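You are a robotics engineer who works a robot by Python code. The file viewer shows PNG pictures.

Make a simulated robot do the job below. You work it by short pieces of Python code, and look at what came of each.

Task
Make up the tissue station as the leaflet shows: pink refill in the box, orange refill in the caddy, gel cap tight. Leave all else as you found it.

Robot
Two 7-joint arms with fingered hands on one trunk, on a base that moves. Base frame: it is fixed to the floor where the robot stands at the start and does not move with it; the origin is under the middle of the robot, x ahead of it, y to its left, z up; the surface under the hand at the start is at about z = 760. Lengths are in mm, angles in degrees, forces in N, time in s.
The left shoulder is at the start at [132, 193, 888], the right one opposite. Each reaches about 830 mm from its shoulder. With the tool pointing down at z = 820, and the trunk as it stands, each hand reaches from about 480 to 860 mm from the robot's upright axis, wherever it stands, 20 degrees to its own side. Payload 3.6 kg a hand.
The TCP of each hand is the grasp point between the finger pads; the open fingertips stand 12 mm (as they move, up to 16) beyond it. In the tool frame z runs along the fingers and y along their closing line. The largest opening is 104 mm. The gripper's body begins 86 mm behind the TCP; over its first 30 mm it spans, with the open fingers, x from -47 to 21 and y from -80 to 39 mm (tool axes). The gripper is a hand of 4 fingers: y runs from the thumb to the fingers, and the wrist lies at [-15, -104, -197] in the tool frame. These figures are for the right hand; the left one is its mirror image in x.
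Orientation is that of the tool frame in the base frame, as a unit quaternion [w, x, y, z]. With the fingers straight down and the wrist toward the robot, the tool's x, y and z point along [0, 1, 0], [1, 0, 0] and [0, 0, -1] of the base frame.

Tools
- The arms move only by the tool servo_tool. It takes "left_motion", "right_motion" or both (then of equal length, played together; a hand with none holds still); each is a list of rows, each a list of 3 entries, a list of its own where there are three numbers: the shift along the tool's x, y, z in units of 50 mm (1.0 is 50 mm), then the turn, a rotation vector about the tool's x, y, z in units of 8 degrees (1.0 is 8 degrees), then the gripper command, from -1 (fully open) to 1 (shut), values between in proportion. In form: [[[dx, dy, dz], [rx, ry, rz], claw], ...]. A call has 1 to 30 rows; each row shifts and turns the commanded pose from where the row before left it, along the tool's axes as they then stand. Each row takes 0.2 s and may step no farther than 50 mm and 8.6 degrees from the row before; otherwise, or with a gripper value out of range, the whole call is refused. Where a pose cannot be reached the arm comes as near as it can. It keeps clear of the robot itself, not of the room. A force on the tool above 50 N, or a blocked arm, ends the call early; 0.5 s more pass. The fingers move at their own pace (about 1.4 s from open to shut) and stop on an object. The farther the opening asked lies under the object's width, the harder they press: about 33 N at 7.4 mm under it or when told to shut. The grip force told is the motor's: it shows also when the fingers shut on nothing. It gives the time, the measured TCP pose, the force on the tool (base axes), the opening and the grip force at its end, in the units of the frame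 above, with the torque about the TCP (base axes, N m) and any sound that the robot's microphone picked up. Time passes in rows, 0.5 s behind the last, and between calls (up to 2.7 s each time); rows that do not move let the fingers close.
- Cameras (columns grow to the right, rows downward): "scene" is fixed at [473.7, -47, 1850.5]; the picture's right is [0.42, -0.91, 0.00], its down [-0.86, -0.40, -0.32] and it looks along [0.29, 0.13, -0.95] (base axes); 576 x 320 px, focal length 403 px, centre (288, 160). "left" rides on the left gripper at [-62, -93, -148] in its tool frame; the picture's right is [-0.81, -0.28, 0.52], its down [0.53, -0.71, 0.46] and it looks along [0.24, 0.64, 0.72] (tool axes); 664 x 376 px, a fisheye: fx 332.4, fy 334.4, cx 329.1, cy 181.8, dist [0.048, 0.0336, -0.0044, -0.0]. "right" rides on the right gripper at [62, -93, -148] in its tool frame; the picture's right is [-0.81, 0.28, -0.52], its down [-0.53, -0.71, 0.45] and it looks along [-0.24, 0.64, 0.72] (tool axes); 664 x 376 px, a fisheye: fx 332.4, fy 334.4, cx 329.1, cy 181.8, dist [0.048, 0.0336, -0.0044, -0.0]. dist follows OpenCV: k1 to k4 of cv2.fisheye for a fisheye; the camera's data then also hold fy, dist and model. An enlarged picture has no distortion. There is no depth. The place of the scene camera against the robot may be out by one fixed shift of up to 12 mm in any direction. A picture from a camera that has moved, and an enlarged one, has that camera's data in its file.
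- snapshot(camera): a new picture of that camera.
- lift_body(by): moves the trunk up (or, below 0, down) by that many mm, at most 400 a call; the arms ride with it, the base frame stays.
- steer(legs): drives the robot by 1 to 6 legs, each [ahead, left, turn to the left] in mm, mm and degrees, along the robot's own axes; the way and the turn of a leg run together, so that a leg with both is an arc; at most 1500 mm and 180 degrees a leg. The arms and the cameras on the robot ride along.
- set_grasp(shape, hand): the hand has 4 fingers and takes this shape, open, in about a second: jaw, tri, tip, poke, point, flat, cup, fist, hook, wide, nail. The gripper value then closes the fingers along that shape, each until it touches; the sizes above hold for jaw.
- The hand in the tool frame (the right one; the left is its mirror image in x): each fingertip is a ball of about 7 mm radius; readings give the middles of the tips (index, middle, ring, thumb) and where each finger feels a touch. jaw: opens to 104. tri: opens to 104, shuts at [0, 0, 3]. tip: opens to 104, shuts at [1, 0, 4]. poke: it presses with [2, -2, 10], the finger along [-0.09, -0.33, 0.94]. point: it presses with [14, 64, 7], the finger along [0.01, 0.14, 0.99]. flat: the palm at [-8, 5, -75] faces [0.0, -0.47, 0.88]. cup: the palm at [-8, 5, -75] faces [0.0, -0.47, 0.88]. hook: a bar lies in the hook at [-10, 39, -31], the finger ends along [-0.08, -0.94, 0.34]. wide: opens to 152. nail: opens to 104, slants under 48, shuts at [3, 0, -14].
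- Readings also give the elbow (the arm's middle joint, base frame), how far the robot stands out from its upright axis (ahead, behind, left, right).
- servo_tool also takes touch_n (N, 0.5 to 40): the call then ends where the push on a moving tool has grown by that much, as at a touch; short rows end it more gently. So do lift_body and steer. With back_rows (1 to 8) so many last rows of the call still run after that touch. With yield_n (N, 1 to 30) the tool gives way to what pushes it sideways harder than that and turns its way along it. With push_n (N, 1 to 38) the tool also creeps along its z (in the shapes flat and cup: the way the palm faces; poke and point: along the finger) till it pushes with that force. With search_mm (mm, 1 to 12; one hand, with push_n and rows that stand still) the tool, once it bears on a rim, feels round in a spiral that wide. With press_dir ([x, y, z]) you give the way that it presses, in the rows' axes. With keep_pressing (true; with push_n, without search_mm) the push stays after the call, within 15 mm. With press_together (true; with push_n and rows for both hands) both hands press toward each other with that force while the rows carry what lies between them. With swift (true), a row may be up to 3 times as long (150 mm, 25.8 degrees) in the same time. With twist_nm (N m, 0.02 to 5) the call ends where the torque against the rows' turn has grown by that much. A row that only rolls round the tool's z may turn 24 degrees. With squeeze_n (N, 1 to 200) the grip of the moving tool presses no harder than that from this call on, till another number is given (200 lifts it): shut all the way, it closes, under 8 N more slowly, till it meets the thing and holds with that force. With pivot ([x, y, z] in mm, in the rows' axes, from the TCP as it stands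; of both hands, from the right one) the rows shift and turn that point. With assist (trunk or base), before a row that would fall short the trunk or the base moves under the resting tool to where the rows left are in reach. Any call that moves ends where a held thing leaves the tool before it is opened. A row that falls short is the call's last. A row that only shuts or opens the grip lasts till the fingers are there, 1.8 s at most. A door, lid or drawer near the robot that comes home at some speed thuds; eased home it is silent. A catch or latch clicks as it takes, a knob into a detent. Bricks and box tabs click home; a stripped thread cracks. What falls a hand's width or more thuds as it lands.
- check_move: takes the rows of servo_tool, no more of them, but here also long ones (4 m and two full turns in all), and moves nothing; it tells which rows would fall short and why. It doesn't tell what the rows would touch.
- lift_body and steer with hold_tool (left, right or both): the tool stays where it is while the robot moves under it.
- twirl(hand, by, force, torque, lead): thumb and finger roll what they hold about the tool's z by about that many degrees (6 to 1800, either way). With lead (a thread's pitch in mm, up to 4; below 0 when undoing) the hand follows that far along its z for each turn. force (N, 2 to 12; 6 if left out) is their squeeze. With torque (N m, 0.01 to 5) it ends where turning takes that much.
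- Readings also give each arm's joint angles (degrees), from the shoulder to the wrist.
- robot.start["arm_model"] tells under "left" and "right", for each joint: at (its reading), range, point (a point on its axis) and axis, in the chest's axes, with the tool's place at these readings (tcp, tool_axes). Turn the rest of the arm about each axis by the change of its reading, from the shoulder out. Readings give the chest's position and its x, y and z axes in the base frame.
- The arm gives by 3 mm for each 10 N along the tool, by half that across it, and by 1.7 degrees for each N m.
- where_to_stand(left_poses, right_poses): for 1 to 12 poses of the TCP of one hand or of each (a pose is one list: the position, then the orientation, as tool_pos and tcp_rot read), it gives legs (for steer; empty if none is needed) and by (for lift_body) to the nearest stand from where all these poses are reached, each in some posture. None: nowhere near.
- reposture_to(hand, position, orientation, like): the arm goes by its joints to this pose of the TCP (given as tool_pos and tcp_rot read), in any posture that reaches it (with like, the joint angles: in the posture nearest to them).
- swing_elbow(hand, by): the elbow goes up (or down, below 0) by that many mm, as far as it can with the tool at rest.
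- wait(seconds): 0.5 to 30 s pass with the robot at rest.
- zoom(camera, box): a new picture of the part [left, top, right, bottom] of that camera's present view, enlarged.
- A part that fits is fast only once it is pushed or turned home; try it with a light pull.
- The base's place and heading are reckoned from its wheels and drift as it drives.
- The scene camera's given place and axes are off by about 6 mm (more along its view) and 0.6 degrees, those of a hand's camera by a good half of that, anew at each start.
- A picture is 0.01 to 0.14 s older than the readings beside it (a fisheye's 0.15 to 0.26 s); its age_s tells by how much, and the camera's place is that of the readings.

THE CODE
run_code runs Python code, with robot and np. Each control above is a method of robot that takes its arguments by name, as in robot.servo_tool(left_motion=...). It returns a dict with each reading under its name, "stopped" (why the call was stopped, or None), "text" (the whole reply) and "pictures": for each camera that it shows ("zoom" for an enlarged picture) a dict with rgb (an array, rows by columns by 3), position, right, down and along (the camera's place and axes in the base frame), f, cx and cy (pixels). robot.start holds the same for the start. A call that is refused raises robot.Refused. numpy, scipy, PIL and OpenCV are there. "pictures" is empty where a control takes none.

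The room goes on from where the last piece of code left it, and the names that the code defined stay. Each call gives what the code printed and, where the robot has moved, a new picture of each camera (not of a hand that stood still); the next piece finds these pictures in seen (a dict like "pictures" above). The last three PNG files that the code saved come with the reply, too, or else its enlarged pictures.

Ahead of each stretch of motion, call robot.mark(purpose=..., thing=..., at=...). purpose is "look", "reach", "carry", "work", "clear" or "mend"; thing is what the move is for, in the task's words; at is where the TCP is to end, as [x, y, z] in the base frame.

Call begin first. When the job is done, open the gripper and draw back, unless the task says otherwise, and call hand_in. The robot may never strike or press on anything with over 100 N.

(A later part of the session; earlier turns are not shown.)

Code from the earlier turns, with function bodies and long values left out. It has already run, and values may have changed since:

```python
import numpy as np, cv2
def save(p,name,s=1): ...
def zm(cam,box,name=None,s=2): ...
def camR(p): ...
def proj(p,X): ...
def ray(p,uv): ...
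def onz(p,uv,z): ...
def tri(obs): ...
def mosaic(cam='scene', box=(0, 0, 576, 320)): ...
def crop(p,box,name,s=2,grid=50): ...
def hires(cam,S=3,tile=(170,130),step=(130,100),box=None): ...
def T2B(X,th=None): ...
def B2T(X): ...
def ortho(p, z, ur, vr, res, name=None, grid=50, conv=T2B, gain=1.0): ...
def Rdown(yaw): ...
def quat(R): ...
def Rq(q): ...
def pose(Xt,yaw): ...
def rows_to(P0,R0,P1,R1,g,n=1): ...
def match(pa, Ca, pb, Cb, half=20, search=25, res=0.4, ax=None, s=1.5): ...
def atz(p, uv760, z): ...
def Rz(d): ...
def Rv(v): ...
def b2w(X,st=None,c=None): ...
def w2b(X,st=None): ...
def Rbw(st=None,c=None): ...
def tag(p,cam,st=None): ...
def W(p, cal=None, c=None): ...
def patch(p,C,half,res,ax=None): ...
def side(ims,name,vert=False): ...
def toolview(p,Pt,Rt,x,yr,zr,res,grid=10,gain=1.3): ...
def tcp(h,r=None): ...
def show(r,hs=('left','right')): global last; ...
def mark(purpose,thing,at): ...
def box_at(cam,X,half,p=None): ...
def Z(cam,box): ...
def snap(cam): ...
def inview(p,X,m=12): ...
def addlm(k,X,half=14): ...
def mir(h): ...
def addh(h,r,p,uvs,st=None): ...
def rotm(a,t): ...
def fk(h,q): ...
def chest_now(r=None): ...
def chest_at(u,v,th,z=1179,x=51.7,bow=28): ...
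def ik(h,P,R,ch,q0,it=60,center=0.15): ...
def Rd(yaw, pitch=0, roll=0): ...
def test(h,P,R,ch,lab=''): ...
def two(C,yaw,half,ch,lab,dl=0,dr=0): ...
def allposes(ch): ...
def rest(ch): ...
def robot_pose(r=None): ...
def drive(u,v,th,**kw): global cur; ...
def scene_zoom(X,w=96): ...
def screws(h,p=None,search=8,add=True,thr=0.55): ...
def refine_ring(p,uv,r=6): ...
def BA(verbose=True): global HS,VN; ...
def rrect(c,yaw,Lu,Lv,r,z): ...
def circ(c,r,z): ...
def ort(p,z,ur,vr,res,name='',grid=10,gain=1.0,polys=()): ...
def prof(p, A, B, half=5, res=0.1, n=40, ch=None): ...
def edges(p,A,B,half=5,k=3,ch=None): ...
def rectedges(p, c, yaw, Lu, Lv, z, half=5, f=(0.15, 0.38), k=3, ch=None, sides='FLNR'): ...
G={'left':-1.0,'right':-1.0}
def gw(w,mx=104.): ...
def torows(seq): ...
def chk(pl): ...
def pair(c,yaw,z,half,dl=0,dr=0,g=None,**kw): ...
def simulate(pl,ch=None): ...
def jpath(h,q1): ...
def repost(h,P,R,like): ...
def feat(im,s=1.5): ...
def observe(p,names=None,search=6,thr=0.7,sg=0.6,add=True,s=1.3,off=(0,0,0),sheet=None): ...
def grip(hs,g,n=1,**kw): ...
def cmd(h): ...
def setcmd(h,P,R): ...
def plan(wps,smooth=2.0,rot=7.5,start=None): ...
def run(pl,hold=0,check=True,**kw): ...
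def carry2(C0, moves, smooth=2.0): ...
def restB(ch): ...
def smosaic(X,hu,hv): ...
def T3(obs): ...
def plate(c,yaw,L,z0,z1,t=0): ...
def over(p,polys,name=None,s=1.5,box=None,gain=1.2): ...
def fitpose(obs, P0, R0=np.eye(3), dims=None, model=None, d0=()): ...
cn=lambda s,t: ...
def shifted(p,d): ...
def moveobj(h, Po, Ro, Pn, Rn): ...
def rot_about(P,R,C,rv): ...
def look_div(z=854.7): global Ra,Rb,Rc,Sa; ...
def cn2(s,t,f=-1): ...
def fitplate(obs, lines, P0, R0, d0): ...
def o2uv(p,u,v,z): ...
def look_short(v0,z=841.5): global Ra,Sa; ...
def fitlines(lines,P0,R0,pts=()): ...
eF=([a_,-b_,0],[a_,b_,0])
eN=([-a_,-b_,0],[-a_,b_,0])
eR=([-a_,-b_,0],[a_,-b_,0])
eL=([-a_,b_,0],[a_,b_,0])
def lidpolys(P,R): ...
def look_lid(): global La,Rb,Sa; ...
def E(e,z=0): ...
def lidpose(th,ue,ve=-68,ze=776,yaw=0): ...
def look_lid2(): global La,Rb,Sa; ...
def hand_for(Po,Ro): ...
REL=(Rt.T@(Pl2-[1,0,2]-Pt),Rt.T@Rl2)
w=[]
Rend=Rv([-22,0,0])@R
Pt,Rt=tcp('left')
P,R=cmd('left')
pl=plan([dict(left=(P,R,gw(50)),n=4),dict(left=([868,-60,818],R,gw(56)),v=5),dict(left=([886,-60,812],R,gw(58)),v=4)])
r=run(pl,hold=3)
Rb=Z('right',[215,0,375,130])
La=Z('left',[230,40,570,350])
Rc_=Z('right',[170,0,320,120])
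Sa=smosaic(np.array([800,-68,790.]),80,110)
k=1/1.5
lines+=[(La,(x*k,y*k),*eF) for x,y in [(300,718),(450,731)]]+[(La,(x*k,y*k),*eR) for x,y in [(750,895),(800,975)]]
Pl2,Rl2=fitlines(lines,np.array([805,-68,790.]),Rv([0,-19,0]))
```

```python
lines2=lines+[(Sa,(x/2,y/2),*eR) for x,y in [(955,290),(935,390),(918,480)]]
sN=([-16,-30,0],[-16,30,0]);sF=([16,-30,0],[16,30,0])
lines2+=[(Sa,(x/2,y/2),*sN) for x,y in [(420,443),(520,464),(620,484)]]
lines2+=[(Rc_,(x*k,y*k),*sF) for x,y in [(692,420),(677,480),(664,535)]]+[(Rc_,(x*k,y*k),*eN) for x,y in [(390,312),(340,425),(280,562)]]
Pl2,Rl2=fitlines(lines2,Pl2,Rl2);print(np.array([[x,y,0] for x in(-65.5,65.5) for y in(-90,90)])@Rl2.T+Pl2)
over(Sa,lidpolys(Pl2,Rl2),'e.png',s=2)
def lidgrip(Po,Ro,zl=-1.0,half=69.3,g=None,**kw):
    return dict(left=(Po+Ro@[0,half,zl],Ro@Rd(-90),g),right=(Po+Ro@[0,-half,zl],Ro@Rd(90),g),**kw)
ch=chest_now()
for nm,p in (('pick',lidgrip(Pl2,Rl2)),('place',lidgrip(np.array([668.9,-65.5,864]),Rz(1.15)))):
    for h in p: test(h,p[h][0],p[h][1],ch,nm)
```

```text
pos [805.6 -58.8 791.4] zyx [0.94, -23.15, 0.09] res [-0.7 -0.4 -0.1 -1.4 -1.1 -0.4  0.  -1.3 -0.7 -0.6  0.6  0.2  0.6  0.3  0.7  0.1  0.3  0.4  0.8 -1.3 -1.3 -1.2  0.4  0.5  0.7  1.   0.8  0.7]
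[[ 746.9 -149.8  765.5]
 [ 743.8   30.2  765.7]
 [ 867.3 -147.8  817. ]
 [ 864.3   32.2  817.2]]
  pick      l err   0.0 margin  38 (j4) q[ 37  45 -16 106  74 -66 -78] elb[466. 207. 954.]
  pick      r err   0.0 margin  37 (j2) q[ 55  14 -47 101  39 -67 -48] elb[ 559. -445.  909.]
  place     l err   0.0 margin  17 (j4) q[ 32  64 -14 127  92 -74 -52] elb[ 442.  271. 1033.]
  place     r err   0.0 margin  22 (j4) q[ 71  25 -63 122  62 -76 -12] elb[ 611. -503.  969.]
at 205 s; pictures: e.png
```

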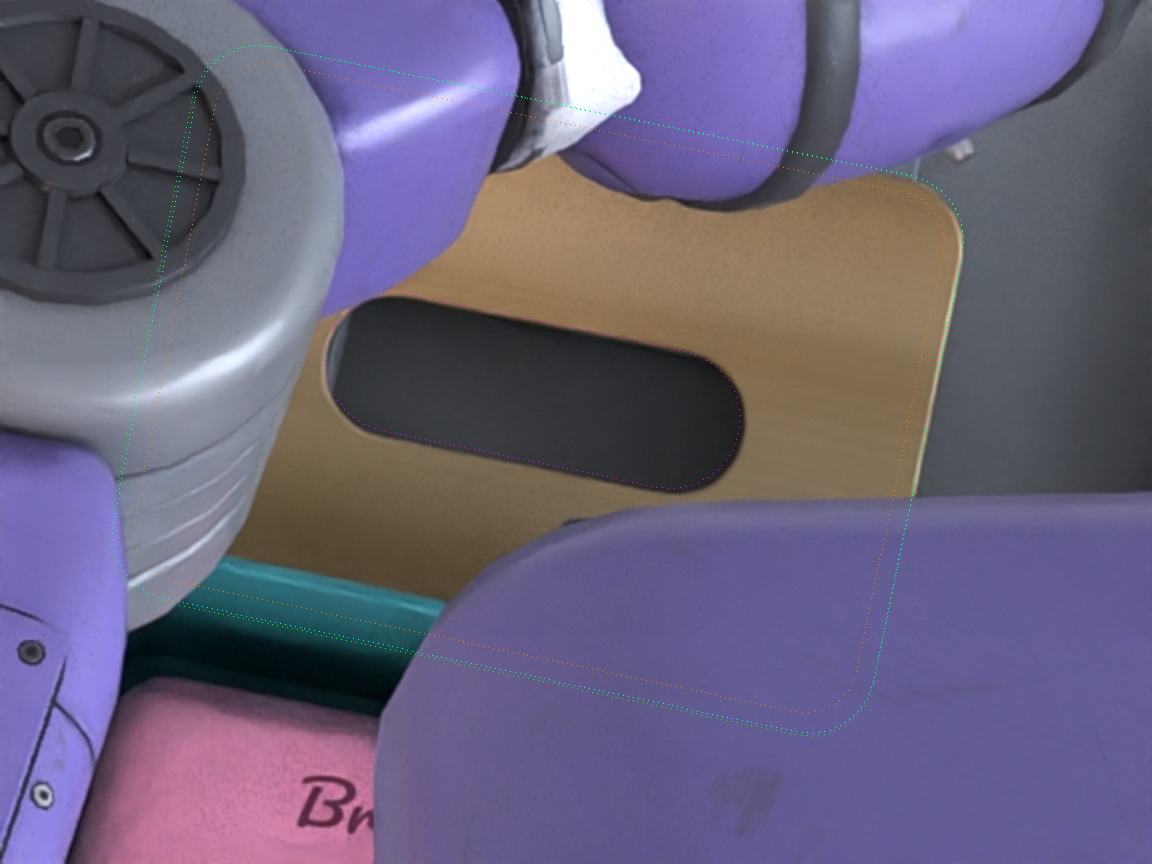

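```python
P,R=cmd('left');Pr,Rr=cmd('right')
Rt_=Rz(0.9)@Rv([0,-12,0])
mark('mend','wooden lid',[815,35,880])
pl=plan([dict(left=(P+[2,3,28],R,gw(70)),right=(Pr+[-5,25,-3],Rr,gw(50)),v=14),dict(left=([850,0,885],Rd(-20),-1),right=([830,-260,910],Rd(85),-1),v=25,rot=8),dict(left=([800,32,880],Rt_@Rd(-90),-1),right=([800,-150,880],Rt_@Rd(90),-1),v=25,rot=8)])
simulate(pl)
r=run(pl)
if r and not r['stopped']:
    for h in ('left','right'): r=robot.set_grasp(shape='tip',hand=h);G[h]=-1
    show(r);print(r['left_fingertips'],r['right_fingertips'])
```

```text
left least margin 13 lowest elbow 1091 end [ 95.  71. -80. 106. 109. -52. -70.]
right least margin 37 lowest elbow 1031 end [ 86.  28. -69. 106.  68. -63. -26.]
21 rows: every row is in reach
l P[798.2  32.6 879.6] yaw -89.1 tilt 11.9 F[-0.2  0.2  0.5] M[-0.02, 0.0, -0.06] w 94.6 g 0.0 elb[ 530.2  276.  1143. ] q[104  71 -91 106 112 -49 -72]
r P[ 800.3 -150.2  880.8] yaw 90.7 tilt 11.9 F[ 0.5 -0.2  0. ] M[-0.02, 0.04, 0.02] w 97.7 g 0.1 elb[ 646.2 -508.1 1012.5] q[ 81  26 -63 106  66 -68 -28]
t 209.5 left joints allow a turn about the tool's z of: [150.0, -30.0] | right joints allow a turn about the tool's z of: [140.0, -170.0]
  off l [-1.8  0.6 -0.4] [-0.27, 0.13, 0.01]
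  off r [ 0.3 -0.2  0.8] [0.21, 0.09, -0.17]
l P[798.5  32.7 879.7] yaw -89.0 tilt 11.8 F[ 1.1  0.2 -0.7] M[0.01, -0.0, 0.0] w 90.4 g 0.1 elb[ 530.2  276.  1143. ] q[104  71 -91 106 112 -49 -71]
r P[ 800.5 -150.5  880.7] yaw 90.7 tilt 11.9 F[ 0.9 -0.1 -0.6] M[0.03, -0.02, 0.01] w 94.5 g 0.1 elb[ 646.2 -508.1 1012.5] q[ 81  26 -63 106  66 -68 -28]
t 211.4 
[[-0.5, 57.7, 1.9], [8.4, -4.1, -47.2], [25.0, -7.1, -55.1], [-1.1, -59.4, 0.5]] [[0.8, 55.0, 2.3], [-8.9, -4.0, -44.9], [-25.1, -7.4, -56.4], [0.3, -60.7, 1.0]]
at 212 s; pictures: scene, right, left
```

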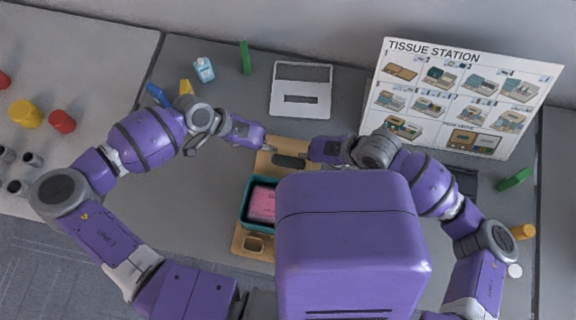

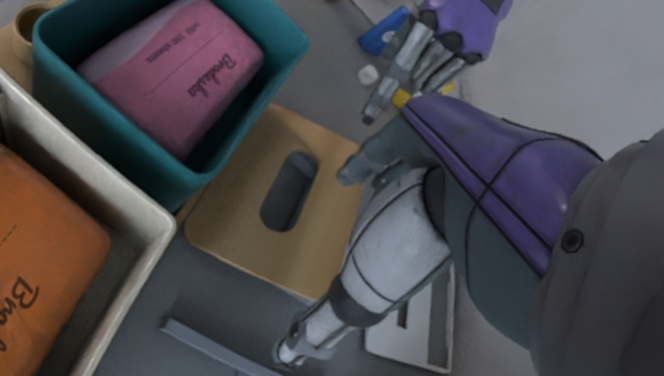

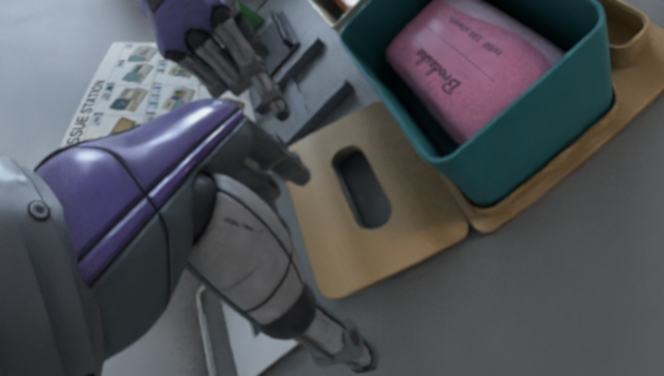

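```python
RA=Z('right',[20,0,380,320]);LA=Z('left',[275,0,635,320])
SBc=np.array([668.9,-65.5]);boxp=[rrect(SBc,1.15,129.4,179.3,15,859),rrect(SBc,1.15,124.4,174.3,12.5,859)]
over(RA,lidpolys(Pl2,Rl2)[:2]+boxp,'a.png',s=1.7);over(LA,lidpolys(Pl2,Rl2)[:2]+boxp,'b.png',s=1.7,gain=1.5)
for p in (RA,LA): print(p['cam']);rectedges(p,SBc,1.15,129.4,179.3,859)
```

```text
right
  F ccw end [(-2.4, 12), (-1.0, -7), (1.0, 12)] cw end [(-2.8, 20), (-1.7, -11), (0.3, -14)]
  L ccw end [(-1.3, 13), (1.7, -13), (3.7, 10)] cw end [(-1.9, 10), (1.1, -13), (3.3, 6)]
  N ccw end [(-2.1, 17), (-0.5, 44), (1.4, 25)] cw end [(-2.6, 16), (-1.0, 37), (1.0, 26)]
  R ccw end [(-2.6, 44), (-0.6, 36), (0.2, -19)] cw end [(-3.1, 71), (-1.1, 73), (-0.4, -50)]
left
  F ccw end [(-1.4, 17), (-0.1, -7), (1.8, -16)] cw end [(-3.9, 7), (-1.9, 50), (1.5, 26)]
  L ccw end [(-4.3, -1), (-3.1, 60), (-0.7, -28)] cw end [(-4.6, -3), (-3.4, 13), (-1.1, -31)]
  N ccw end [(-2.7, 24), (-1.6, -27), (-0.2, -20)] cw end [(-4.6, 15), (-3.0, 53), (-0.6, -21)]
  R ccw end [(0.1, 27), (3.5, -23)] cw end [(-0.2, 40), (3.0, -32)]
at 214 s; pictures: a.png, b.png
```

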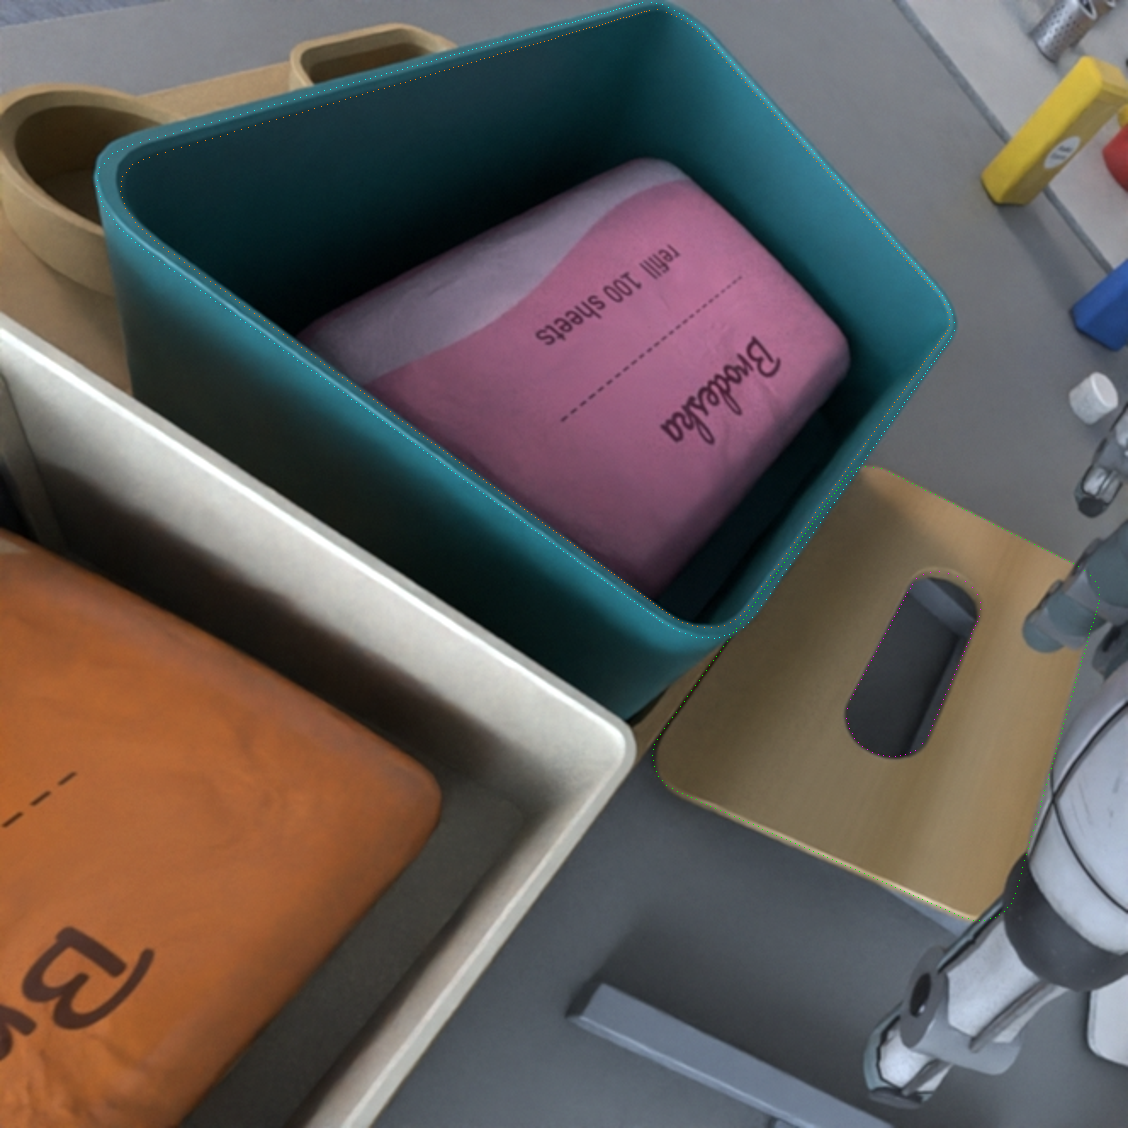

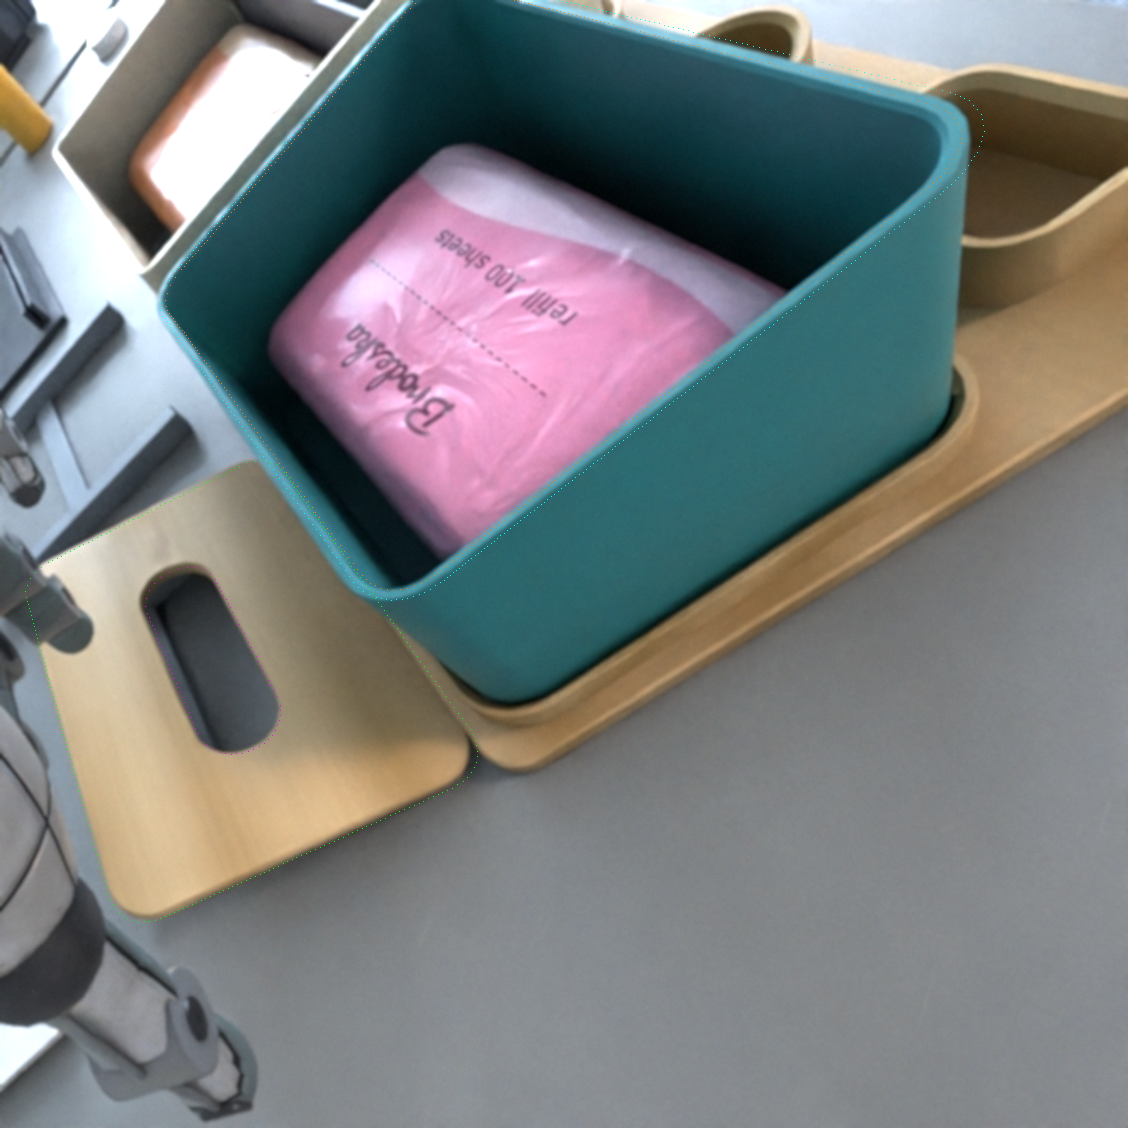

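```python
def autopick(p,A,B,half=3.0,n=3,ch=None,thr=6):
    # strongest colour edge across the segment A-B, in n spots; returns pixels
    q=W(p);im=cv2.GaussianBlur(np.asarray(p['rgb']).astype(np.float32),(0,0),1.0);A,B=np.array(A,float),np.array(B,float);out=[]
    for i in range(n):
        a,b=A+(B-A)*i/n,A+(B-A)*(i+1)/n;ua,ub=proj(q,a),proj(q,b);t=(ub-ua)/np.linalg.norm(ub-ua);nn=np.array([-t[1],t[0]])
        hp=half*p['f']/np.linalg.norm((a+b)/2-q['position']);s=np.arange(-hp,hp,0.25)
        U=(ua+(ub-ua)*np.linspace(0,1,15)[:,None])[:,None,:]+s[None,:,None]*nn
        if U.min()<1 or U[...,0].max()>im.shape[1]-2 or U[...,1].max()>im.shape[0]-2: continue
        v=cv2.remap(im,U[...,0].astype(np.float32),U[...,1].astype(np.float32),cv2.INTER_LINEAR).mean(0)
        v=v if ch is None else (v@np.array(ch,float))[:,None]
        g=np.linalg.norm(np.gradient(v,axis=0),axis=1)*4;j=g.argmax()
        if 0<j<len(s)-1 and g[j]*3>thr: out.append((ua+ub)/2+s[j]*nn)
    return out
def autolines(spec,P,R,half=3.0,ch=None):
    L=[]
    for p,a,b,n in spec:
        for uv in autopick(p,P+R@np.array(a,float),P+R@np.array(b,float),half,n,ch): L.append((p,uv,a,b))
    return L
spec=[(RA,[-35,90.2,0],[45,90.2,0],4),(RA,[-16,-28,0],[-16,28,0],3),(RA,[-65.5,-75,0],[-65.5,-30,0],2),(RA,[65.5,-30,0],[65.5,0,0],1),
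      (LA,[-40,-90.2,0],[45,-90.2,0],4),(LA,[-16,-28,0],[-16,28,0],3),(LA,[65.5,-10,0],[65.5,70,0],3),(LA,[-65.5,30,0],[-65.5,75,0],2),
      (RA,[-3,-48.3,0],[3,-48.3,0],1),(LA,[-3,48.3,0],[3,48.3,0],1),(RA,[-45,-90.2,-5],[45,-90.2,-5],3),(LA,[-45,90.2,-5],[45,90.2,-5],3)]
L=autolines(spec,Pl2,Rl2,3,ch=[1,0,-1]);Pl3,Rl3=fitlines(L,Pl2,Rl2)
side([over(RA,lidpolys(Pl3,Rl3)[:3],s=3,box=(370,260,664,560)),over(LA,lidpolys(Pl3,Rl3)[:3],s=3,box=(0,260,294,560),gain=1.4)],'a.png')
```

```text
pos [805.2 -59.5 792.4] zyx [1.08, -22.6, -0.08] res [ 0.1  0.2  0.1 -0.  -0.1 -0.3 -0.  -0.1 -0.5 -0.3 -0.1  0.   0.1  1.   0.7  0.5 -0.1 -0.3 -0.5  0.6 -0.2 -0.6 -0.8 -0.9  1.3  1.3]
at 214 s; pictures: a.png
```

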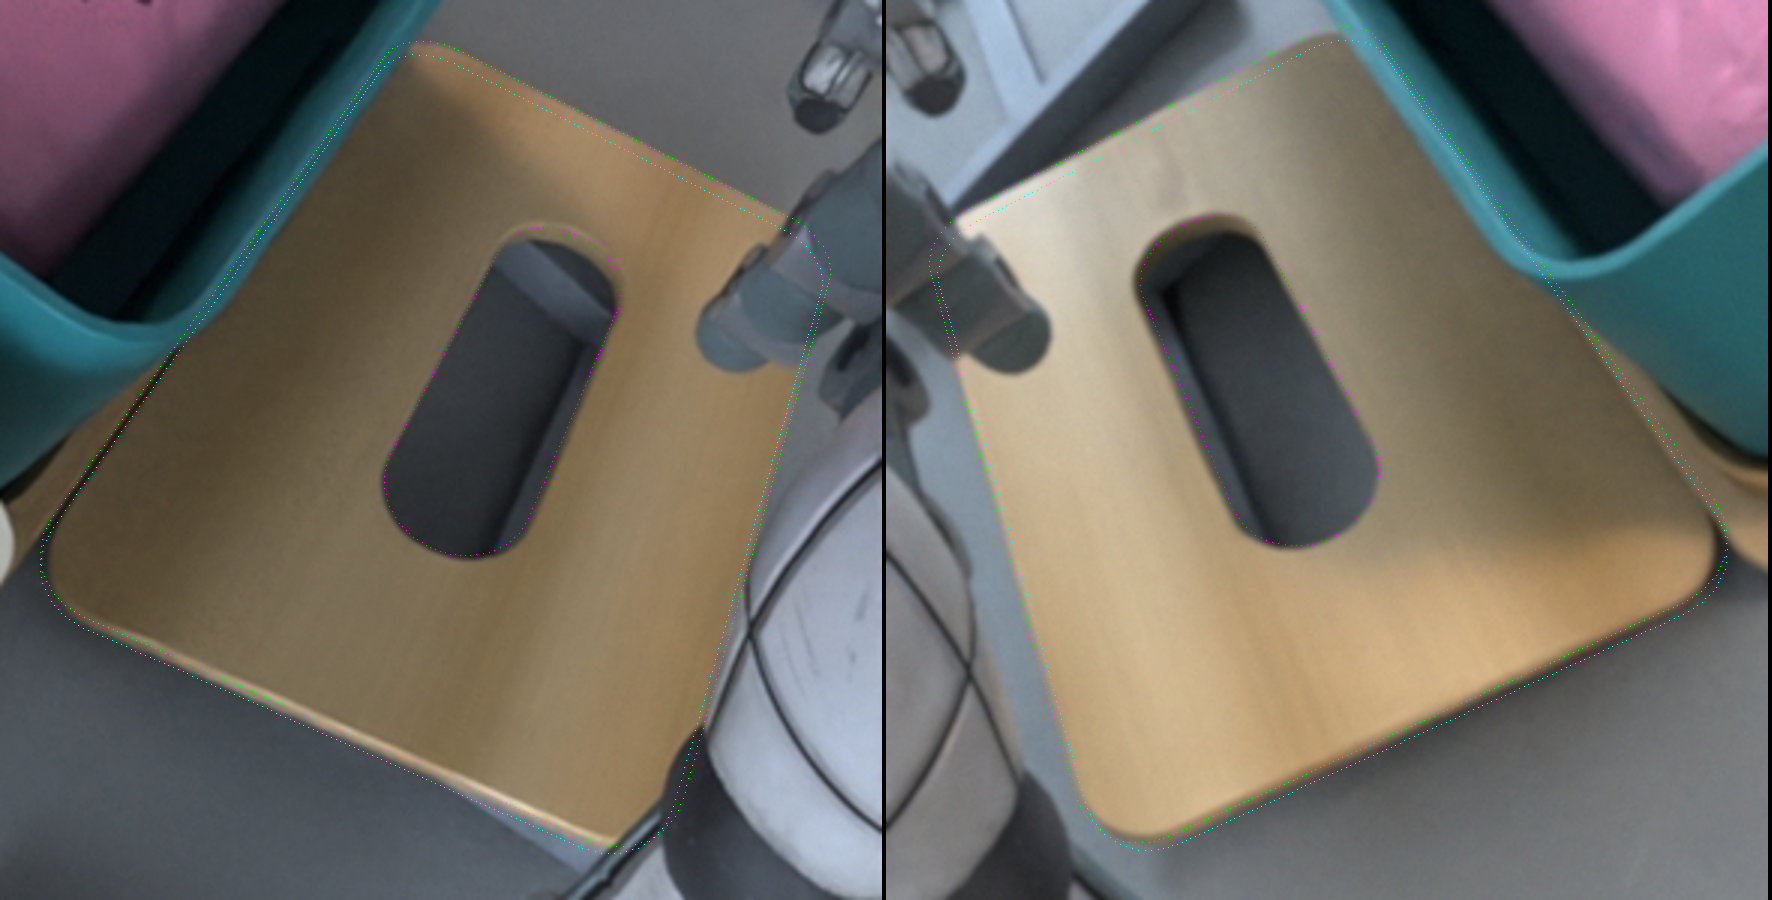

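```python
Rh=Rz(1.08)@Rv([0,-17,0])
def lg(zl,g,half=69.3,**kw):
    o={}
    for h,s in (('left',1),('right',-1)):
        R=Rh@Rd(-90*s);o[h]=(Pl3+Rl3@[0,s*half,zl]-3*R[:,2],R,g)
    return dict(o,**kw)
pl=plan([lg(36,gw(55),v=12,n=5),lg(14,gw(55),v=8),lg(-4,gw(55),v=5)]);simulate(pl)
mark('reach','wooden lid',pl['left'][-1][0])
r=run(pl,hold=3,touch_n=5);print(r['left_fingertips'],r['right_fingertips'])
RB=Z('right',[230,120,450,340]);LB=Z('left',[210,120,430,340])
side([over(LB,lidpolys(Pl3,Rl3)[:3],s=1.3,gain=1.4),over(RB,lidpolys(Pl3,Rl3)[:3],s=1.3)],'a.png')
```

```text
left least margin 34 lowest elbow 1084 end [ 81.  65. -79. 103.  99. -39. -73.]
right least margin 38 lowest elbow 978 end [ 75.  23. -70.  98.  55. -55. -32.]
14 rows: every row is in reach
l P[803.2  11.6 790.3] yaw -88.9 tilt 17.0 F[-1.1 -0.2 -0.4] M[-0.02, -0.01, 0.02] w 54.6 g 0.1 elb[ 545.9  263.2 1111.2] q[ 96  65 -98 103 106 -32 -75]
r P[ 806.6 -128.5  793. ] yaw 91.1 tilt 17.1 F[-0.  -0.6 -0.3] M[-0.0, -0.02, -0.01] w 54.9 g 0.1 elb[ 626.6 -483.7  974.5] q[ 74  22 -68  98  54 -56 -33]
t 218.8 left_mean force: [0.13, -0.27, 0.04] | right_mean force: [0.48, 0.04, 0.08] | left joints allow a turn about the tool's z of: [190.0, -10.0] | right joints allow a turn about the tool's z of: [130.0, -170.0]
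  off l [-1.3  1.8 -1.2] [0.06, -0.02, 0.06]
  off r [-0.5  0.3  1.3] [-0.17, -0.11, 0.02]
[[-0.1, 35.0, 5.2], [8.4, -4.1, -47.2], [25.0, -7.1, -55.1], [0.3, -35.1, 3.6]] [[1.0, 35.2, 4.5], [-8.7, -3.3, -47.1], [-24.9, -6.8, -54.5], [0.3, -36.0, 3.3]]
at 219 s; pictures: scene, right, left, a.png
```

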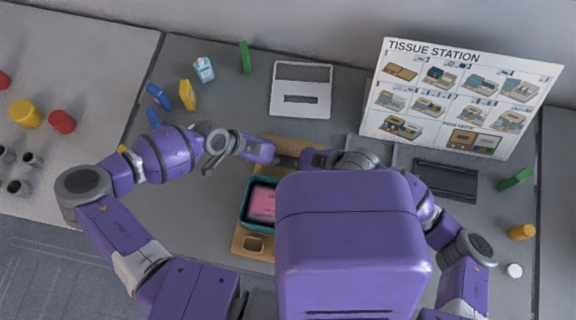

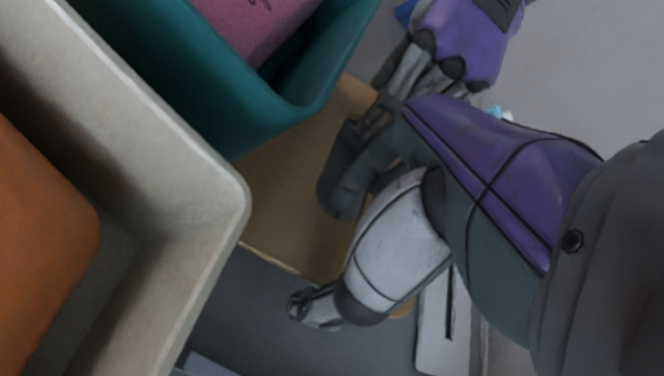

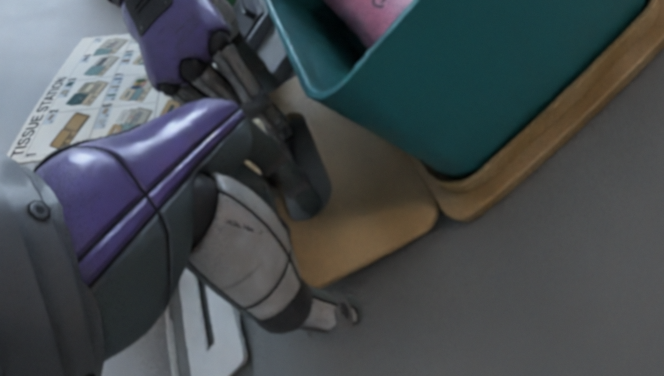

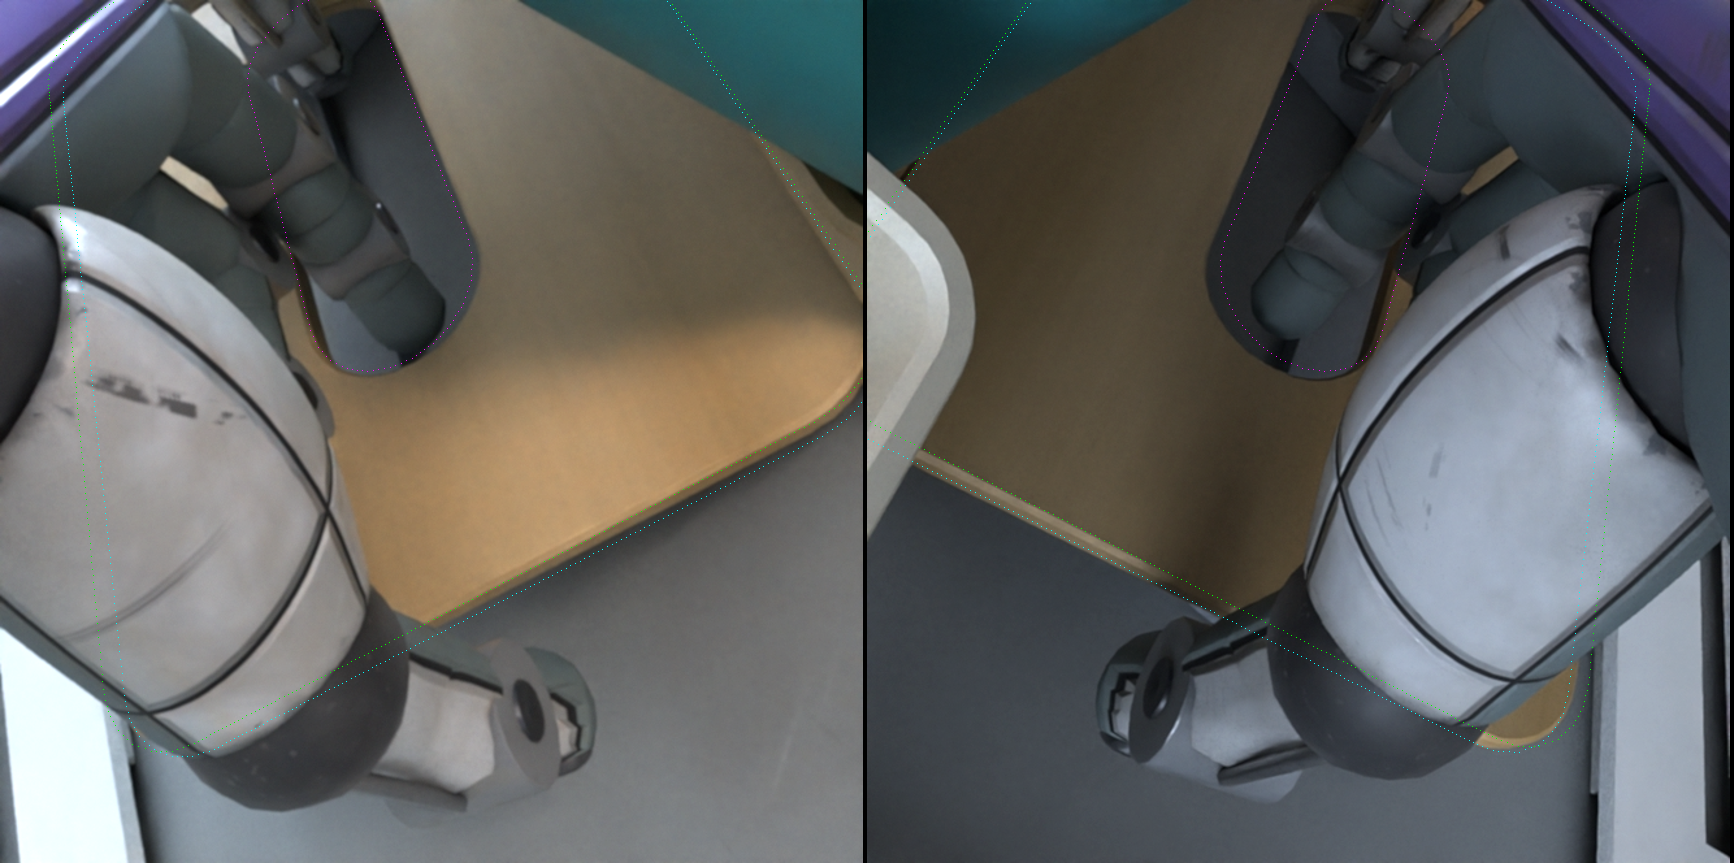

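```python
P,R=cmd('right');Pl_c,Rl_c=cmd('left')
mark('reach','wooden lid',P)
r=run(plan([dict(right=(P+[-0.5,0,-2.5],R,gw(48)),left=(Pl_c+[0,-1,0],Rl_c,gw(48)),n=2)]))
r=grip(['left','right'],1,1,squeeze_n=9)
r=grip(['left','right'],1,2)
print(r['text'].split('left_touch')[1].split('\n')[0] if 'left_touch' in r['text'] else None)
RB=Z('right',[230,120,450,340]);LB=Z('left',[210,120,430,340])
side([over(LB,lidpolys(Pl3,Rl3)[:3],s=1.3,gain=1.4),over(RB,lidpolys(Pl3,Rl3)[:3],s=1.3)],'a.png')
```

```text
4 rows: every row is in reach
l P[805.6  11.5 792.2] yaw -88.8 tilt 17.0 F[ 0.2  1.5 -0.3] M[-0.02, 0.0, -0.01] w 48.1 g 0.1 elb[ 548.   264.  1112.5] q[ 96  65 -98 102 106 -32 -75]
r P[ 806.  -129.1  791.7] yaw 91.1 tilt 17.1 F[-0.2  0.6 -1.1] M[-0.0, 0.03, 0.01] w 48.4 g 0.0 elb[ 620.5 -483.3  974.1] q[ 73  22 -68  97  54 -56 -33]
t 220.1 left joints allow a turn about the tool's z of: [190.0, -10.0] | right joints allow a turn about the tool's z of: [130.0, -170.0]
  off l [1.  2.7 0.7] [0.18, -0.03, 0.07]
  off r [-0.6 -0.3  2.5] [-0.17, -0.11, 0.02]
l P[805.7  10.5 792.8] yaw -88.8 tilt 17.1 F[-1.   0.   3.9] M[-0.01, -0.07, 0.0] w 31.9 g 7.8 elb[ 549.2  264.6 1107.9] q[ 96  65 -98 102 106 -32 -75]
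r P[ 806.3 -127.3  793.2] yaw 91.1 tilt 17.1 F[0.2 0.7 3.9] M[0.05, -0.0, -0.04] w 28.9 g 6.2 elb[ 622.8 -483.9  973.2] q[ 74  22 -68  98  54 -56 -33]
t 221.6 left_mean force: [0.07, 0.24, 1.04] | left_touch: [[-1.1, 20.6, 9.8], -, -, [0.9, -18.7, 10.6]] | right_mean force: [0.02, -0.19, 1.39] | right_touch: [[0.8, 19.7, 9.6], -, -, [-1.8, -21.1, 9.9]] | left joints allow a turn about the tool's z of: [190.0, -10.0] | right joints allow a turn about the tool's z of: [130.0, -170.0]
  tips [[-0.9, 21.3, 2.9], [8.8, -3.9, -52.6], [25.3, -6.4, -60.7], [-0.2, -18.2, 2.0]]
  tips [[1.2, 19.7, 2.2], [-8.8, -4.2, -53.5], [-25.3, -7.5, -60.0], [0.3, -20.0, 1.9]]
l P[805.2  10.5 792.9] yaw -88.8 tilt 17.0 F[-0.2  0.7  4.9] M[0.04, -0.01, -0.02] w 28.8 g 8.7 elb[ 546.9  264.3 1111.6] q[ 96  65 -98 103 105 -32 -75]
r P[ 805.8 -127.4  793.2] yaw 91.1 tilt 17.1 F[-1.3  0.3  3.9] M[-0.01, 0.0, 0.0] w 26.2 g 9.1 elb[ 622.8 -483.9  973.2] q[ 74  22 -68  98  54 -56 -33]
t 222.4 left_mean force: [-0.61, 0.29, 4.51] | left_touch: [[1.5, 21.5, 10.1], -, -, [1.8, -19.6, 10.8]] | right_mean force: [-0.12, -0.2, 4.42] | right_touch: [[-0.6, 19.6, 9.9], -, -, [-2.0, -20.4, 11.0]] | left joints allow a turn about the tool's z of: [190.0, -10.0] | right joints allow a turn about the tool's z of: [130.0, -170.0]
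  tips [[0.3, 21.4, 2.9], [9.5, -3.0, -57.8], [24.7, -4.7, -64.8], [-0.2, -18.2, 2.0]]
  tips [[-0.1, 18.8, 2.9], [-9.7, -2.6, -56.9], [-24.8, -4.1, -64.9], [0.1, -19.6, 2.8]]
: [[1.5, 21.5, 10.1], -, -, [1.8, -19.6, 10.8]]
at 222 s; pictures: scene, right, left, a.png
```

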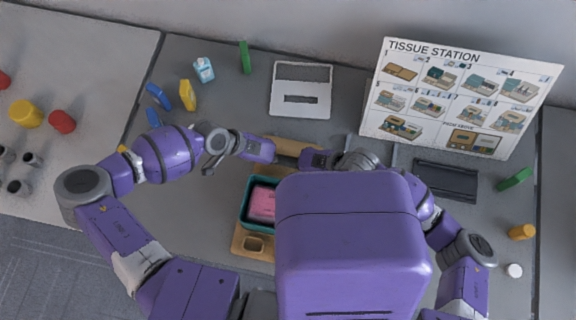

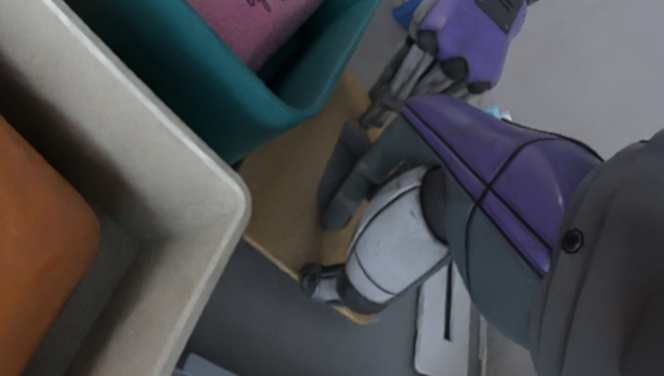

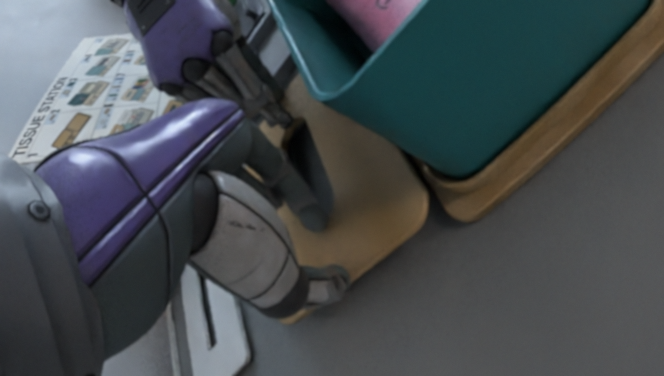

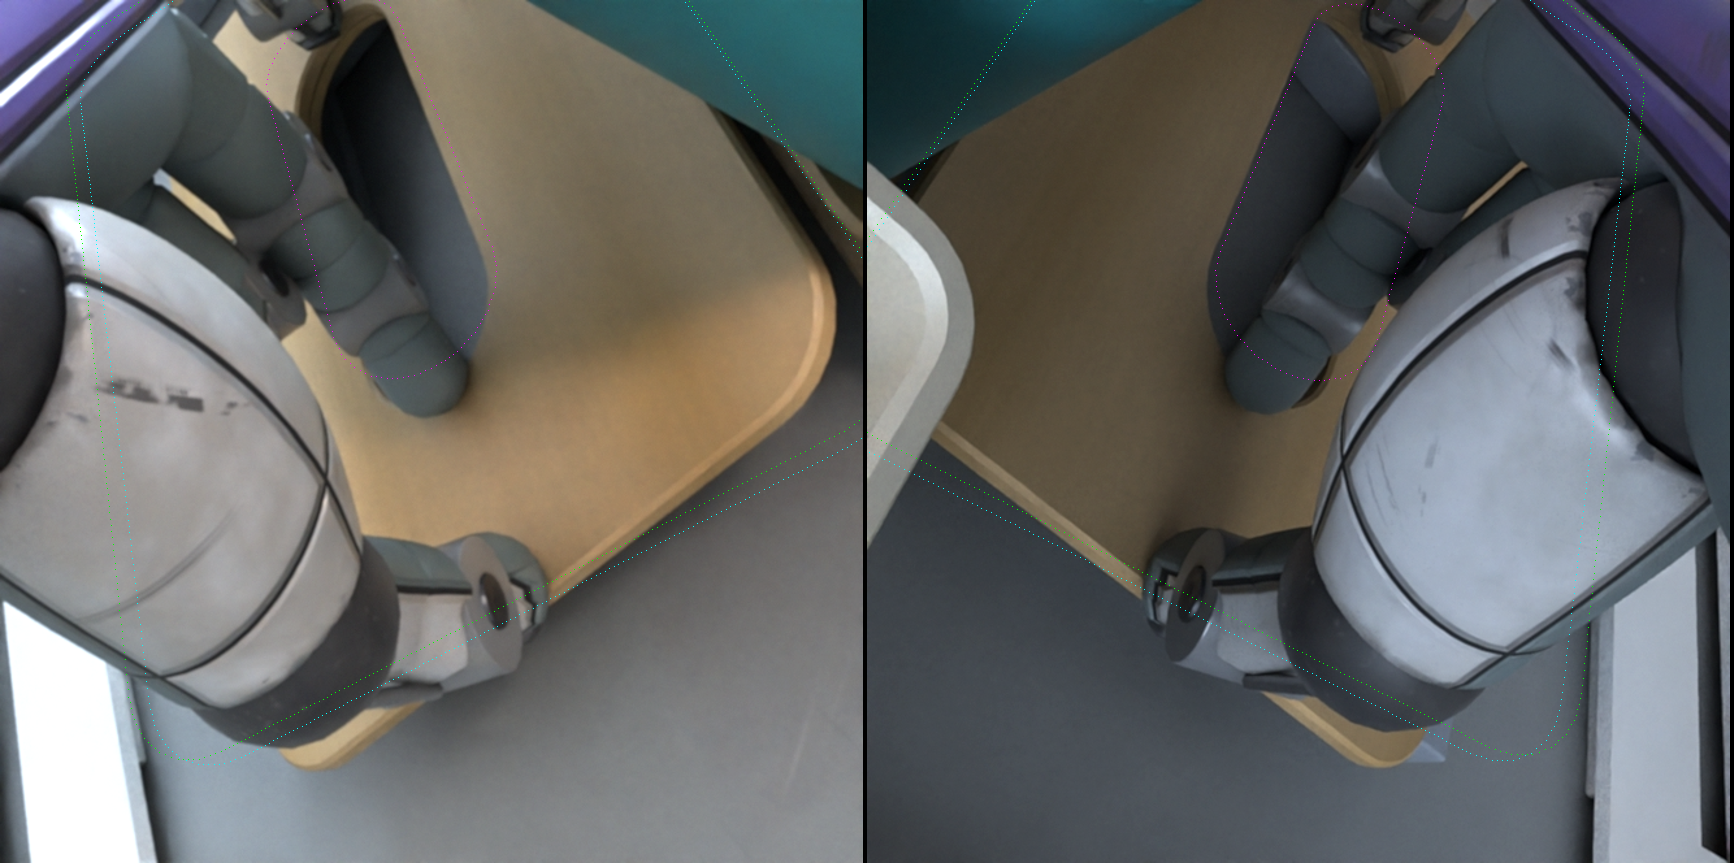

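```python
mark('mend','wooden lid',[808,10,802])
Pl3=np.array([808.,-59.5,783.3]);Rl3=Rz(1.1);Rh=Rz(1.1)
st={h:cmd(h) for h in ('left','right')}
pl=plan([dict(left=(st['left'][0]+[0,0,6],st['left'][1],gw(40)),right=(st['right'][0]+[0,0,7],st['right'][1],gw(40)),n=1),lg(16,gw(55),v=6,rot=6)])
r=run(pl,hold=4);print(r['left_fingertips'],r['right_fingertips'])
RB=Z('right',[200,80,450,330]);LB=Z('left',[210,80,460,330])
side([over(LB,lidpolys(Pl3,Rl3)[:3],s=1.3,gain=1.4),over(RB,lidpolys(Pl3,Rl3)[:3],s=1.3)],'a.png')
```

```text
6 rows: every row is in reach
l P[806.9  12.8 801.8] yaw -89.0 tilt 0.3 F[-0.7  0.2  0.6] M[0.03, 0.0, -0.01] w 52.8 g 0.1 elb[ 582.9  241.9 1108.4] q[ 98  58 -95  89 118 -52 -74]
r P[ 808.7 -129.4  804.5] yaw 91.1 tilt 0.0 F[ 0.4 -0.6  1.1] M[-0.02, -0.04, -0.02] w 54.6 g 0.1 elb[ 646.3 -461.3  986.6] q[ 79  17 -65  84  74 -66 -39]
t 224.5 left_mean force: [0.16, -0.04, -0.04] | right_mean force: [0.19, -0.25, 0.29] | left joints allow a turn about the tool's z of: [130.0, -30.0] | right joints allow a turn about the tool's z of: [140.0, -80.0]
  off l [ 0.2  3.1 -0.5] [0.25, 0.21, -0.11]
  off r [-0.7 -0.7  2.2] [-0.0, 0.0, 0.0]
[[0.2, 33.9, 3.9], [9.6, -4.1, -47.4], [25.4, -6.0, -56.5], [-0.6, -35.2, 2.4]] [[0.9, 35.1, 3.4], [-7.7, -4.5, -46.7], [-24.9, -7.9, -54.8], [0.2, -34.9, 3.3]]
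at 225 s; pictures: scene, right, left, a.png
```

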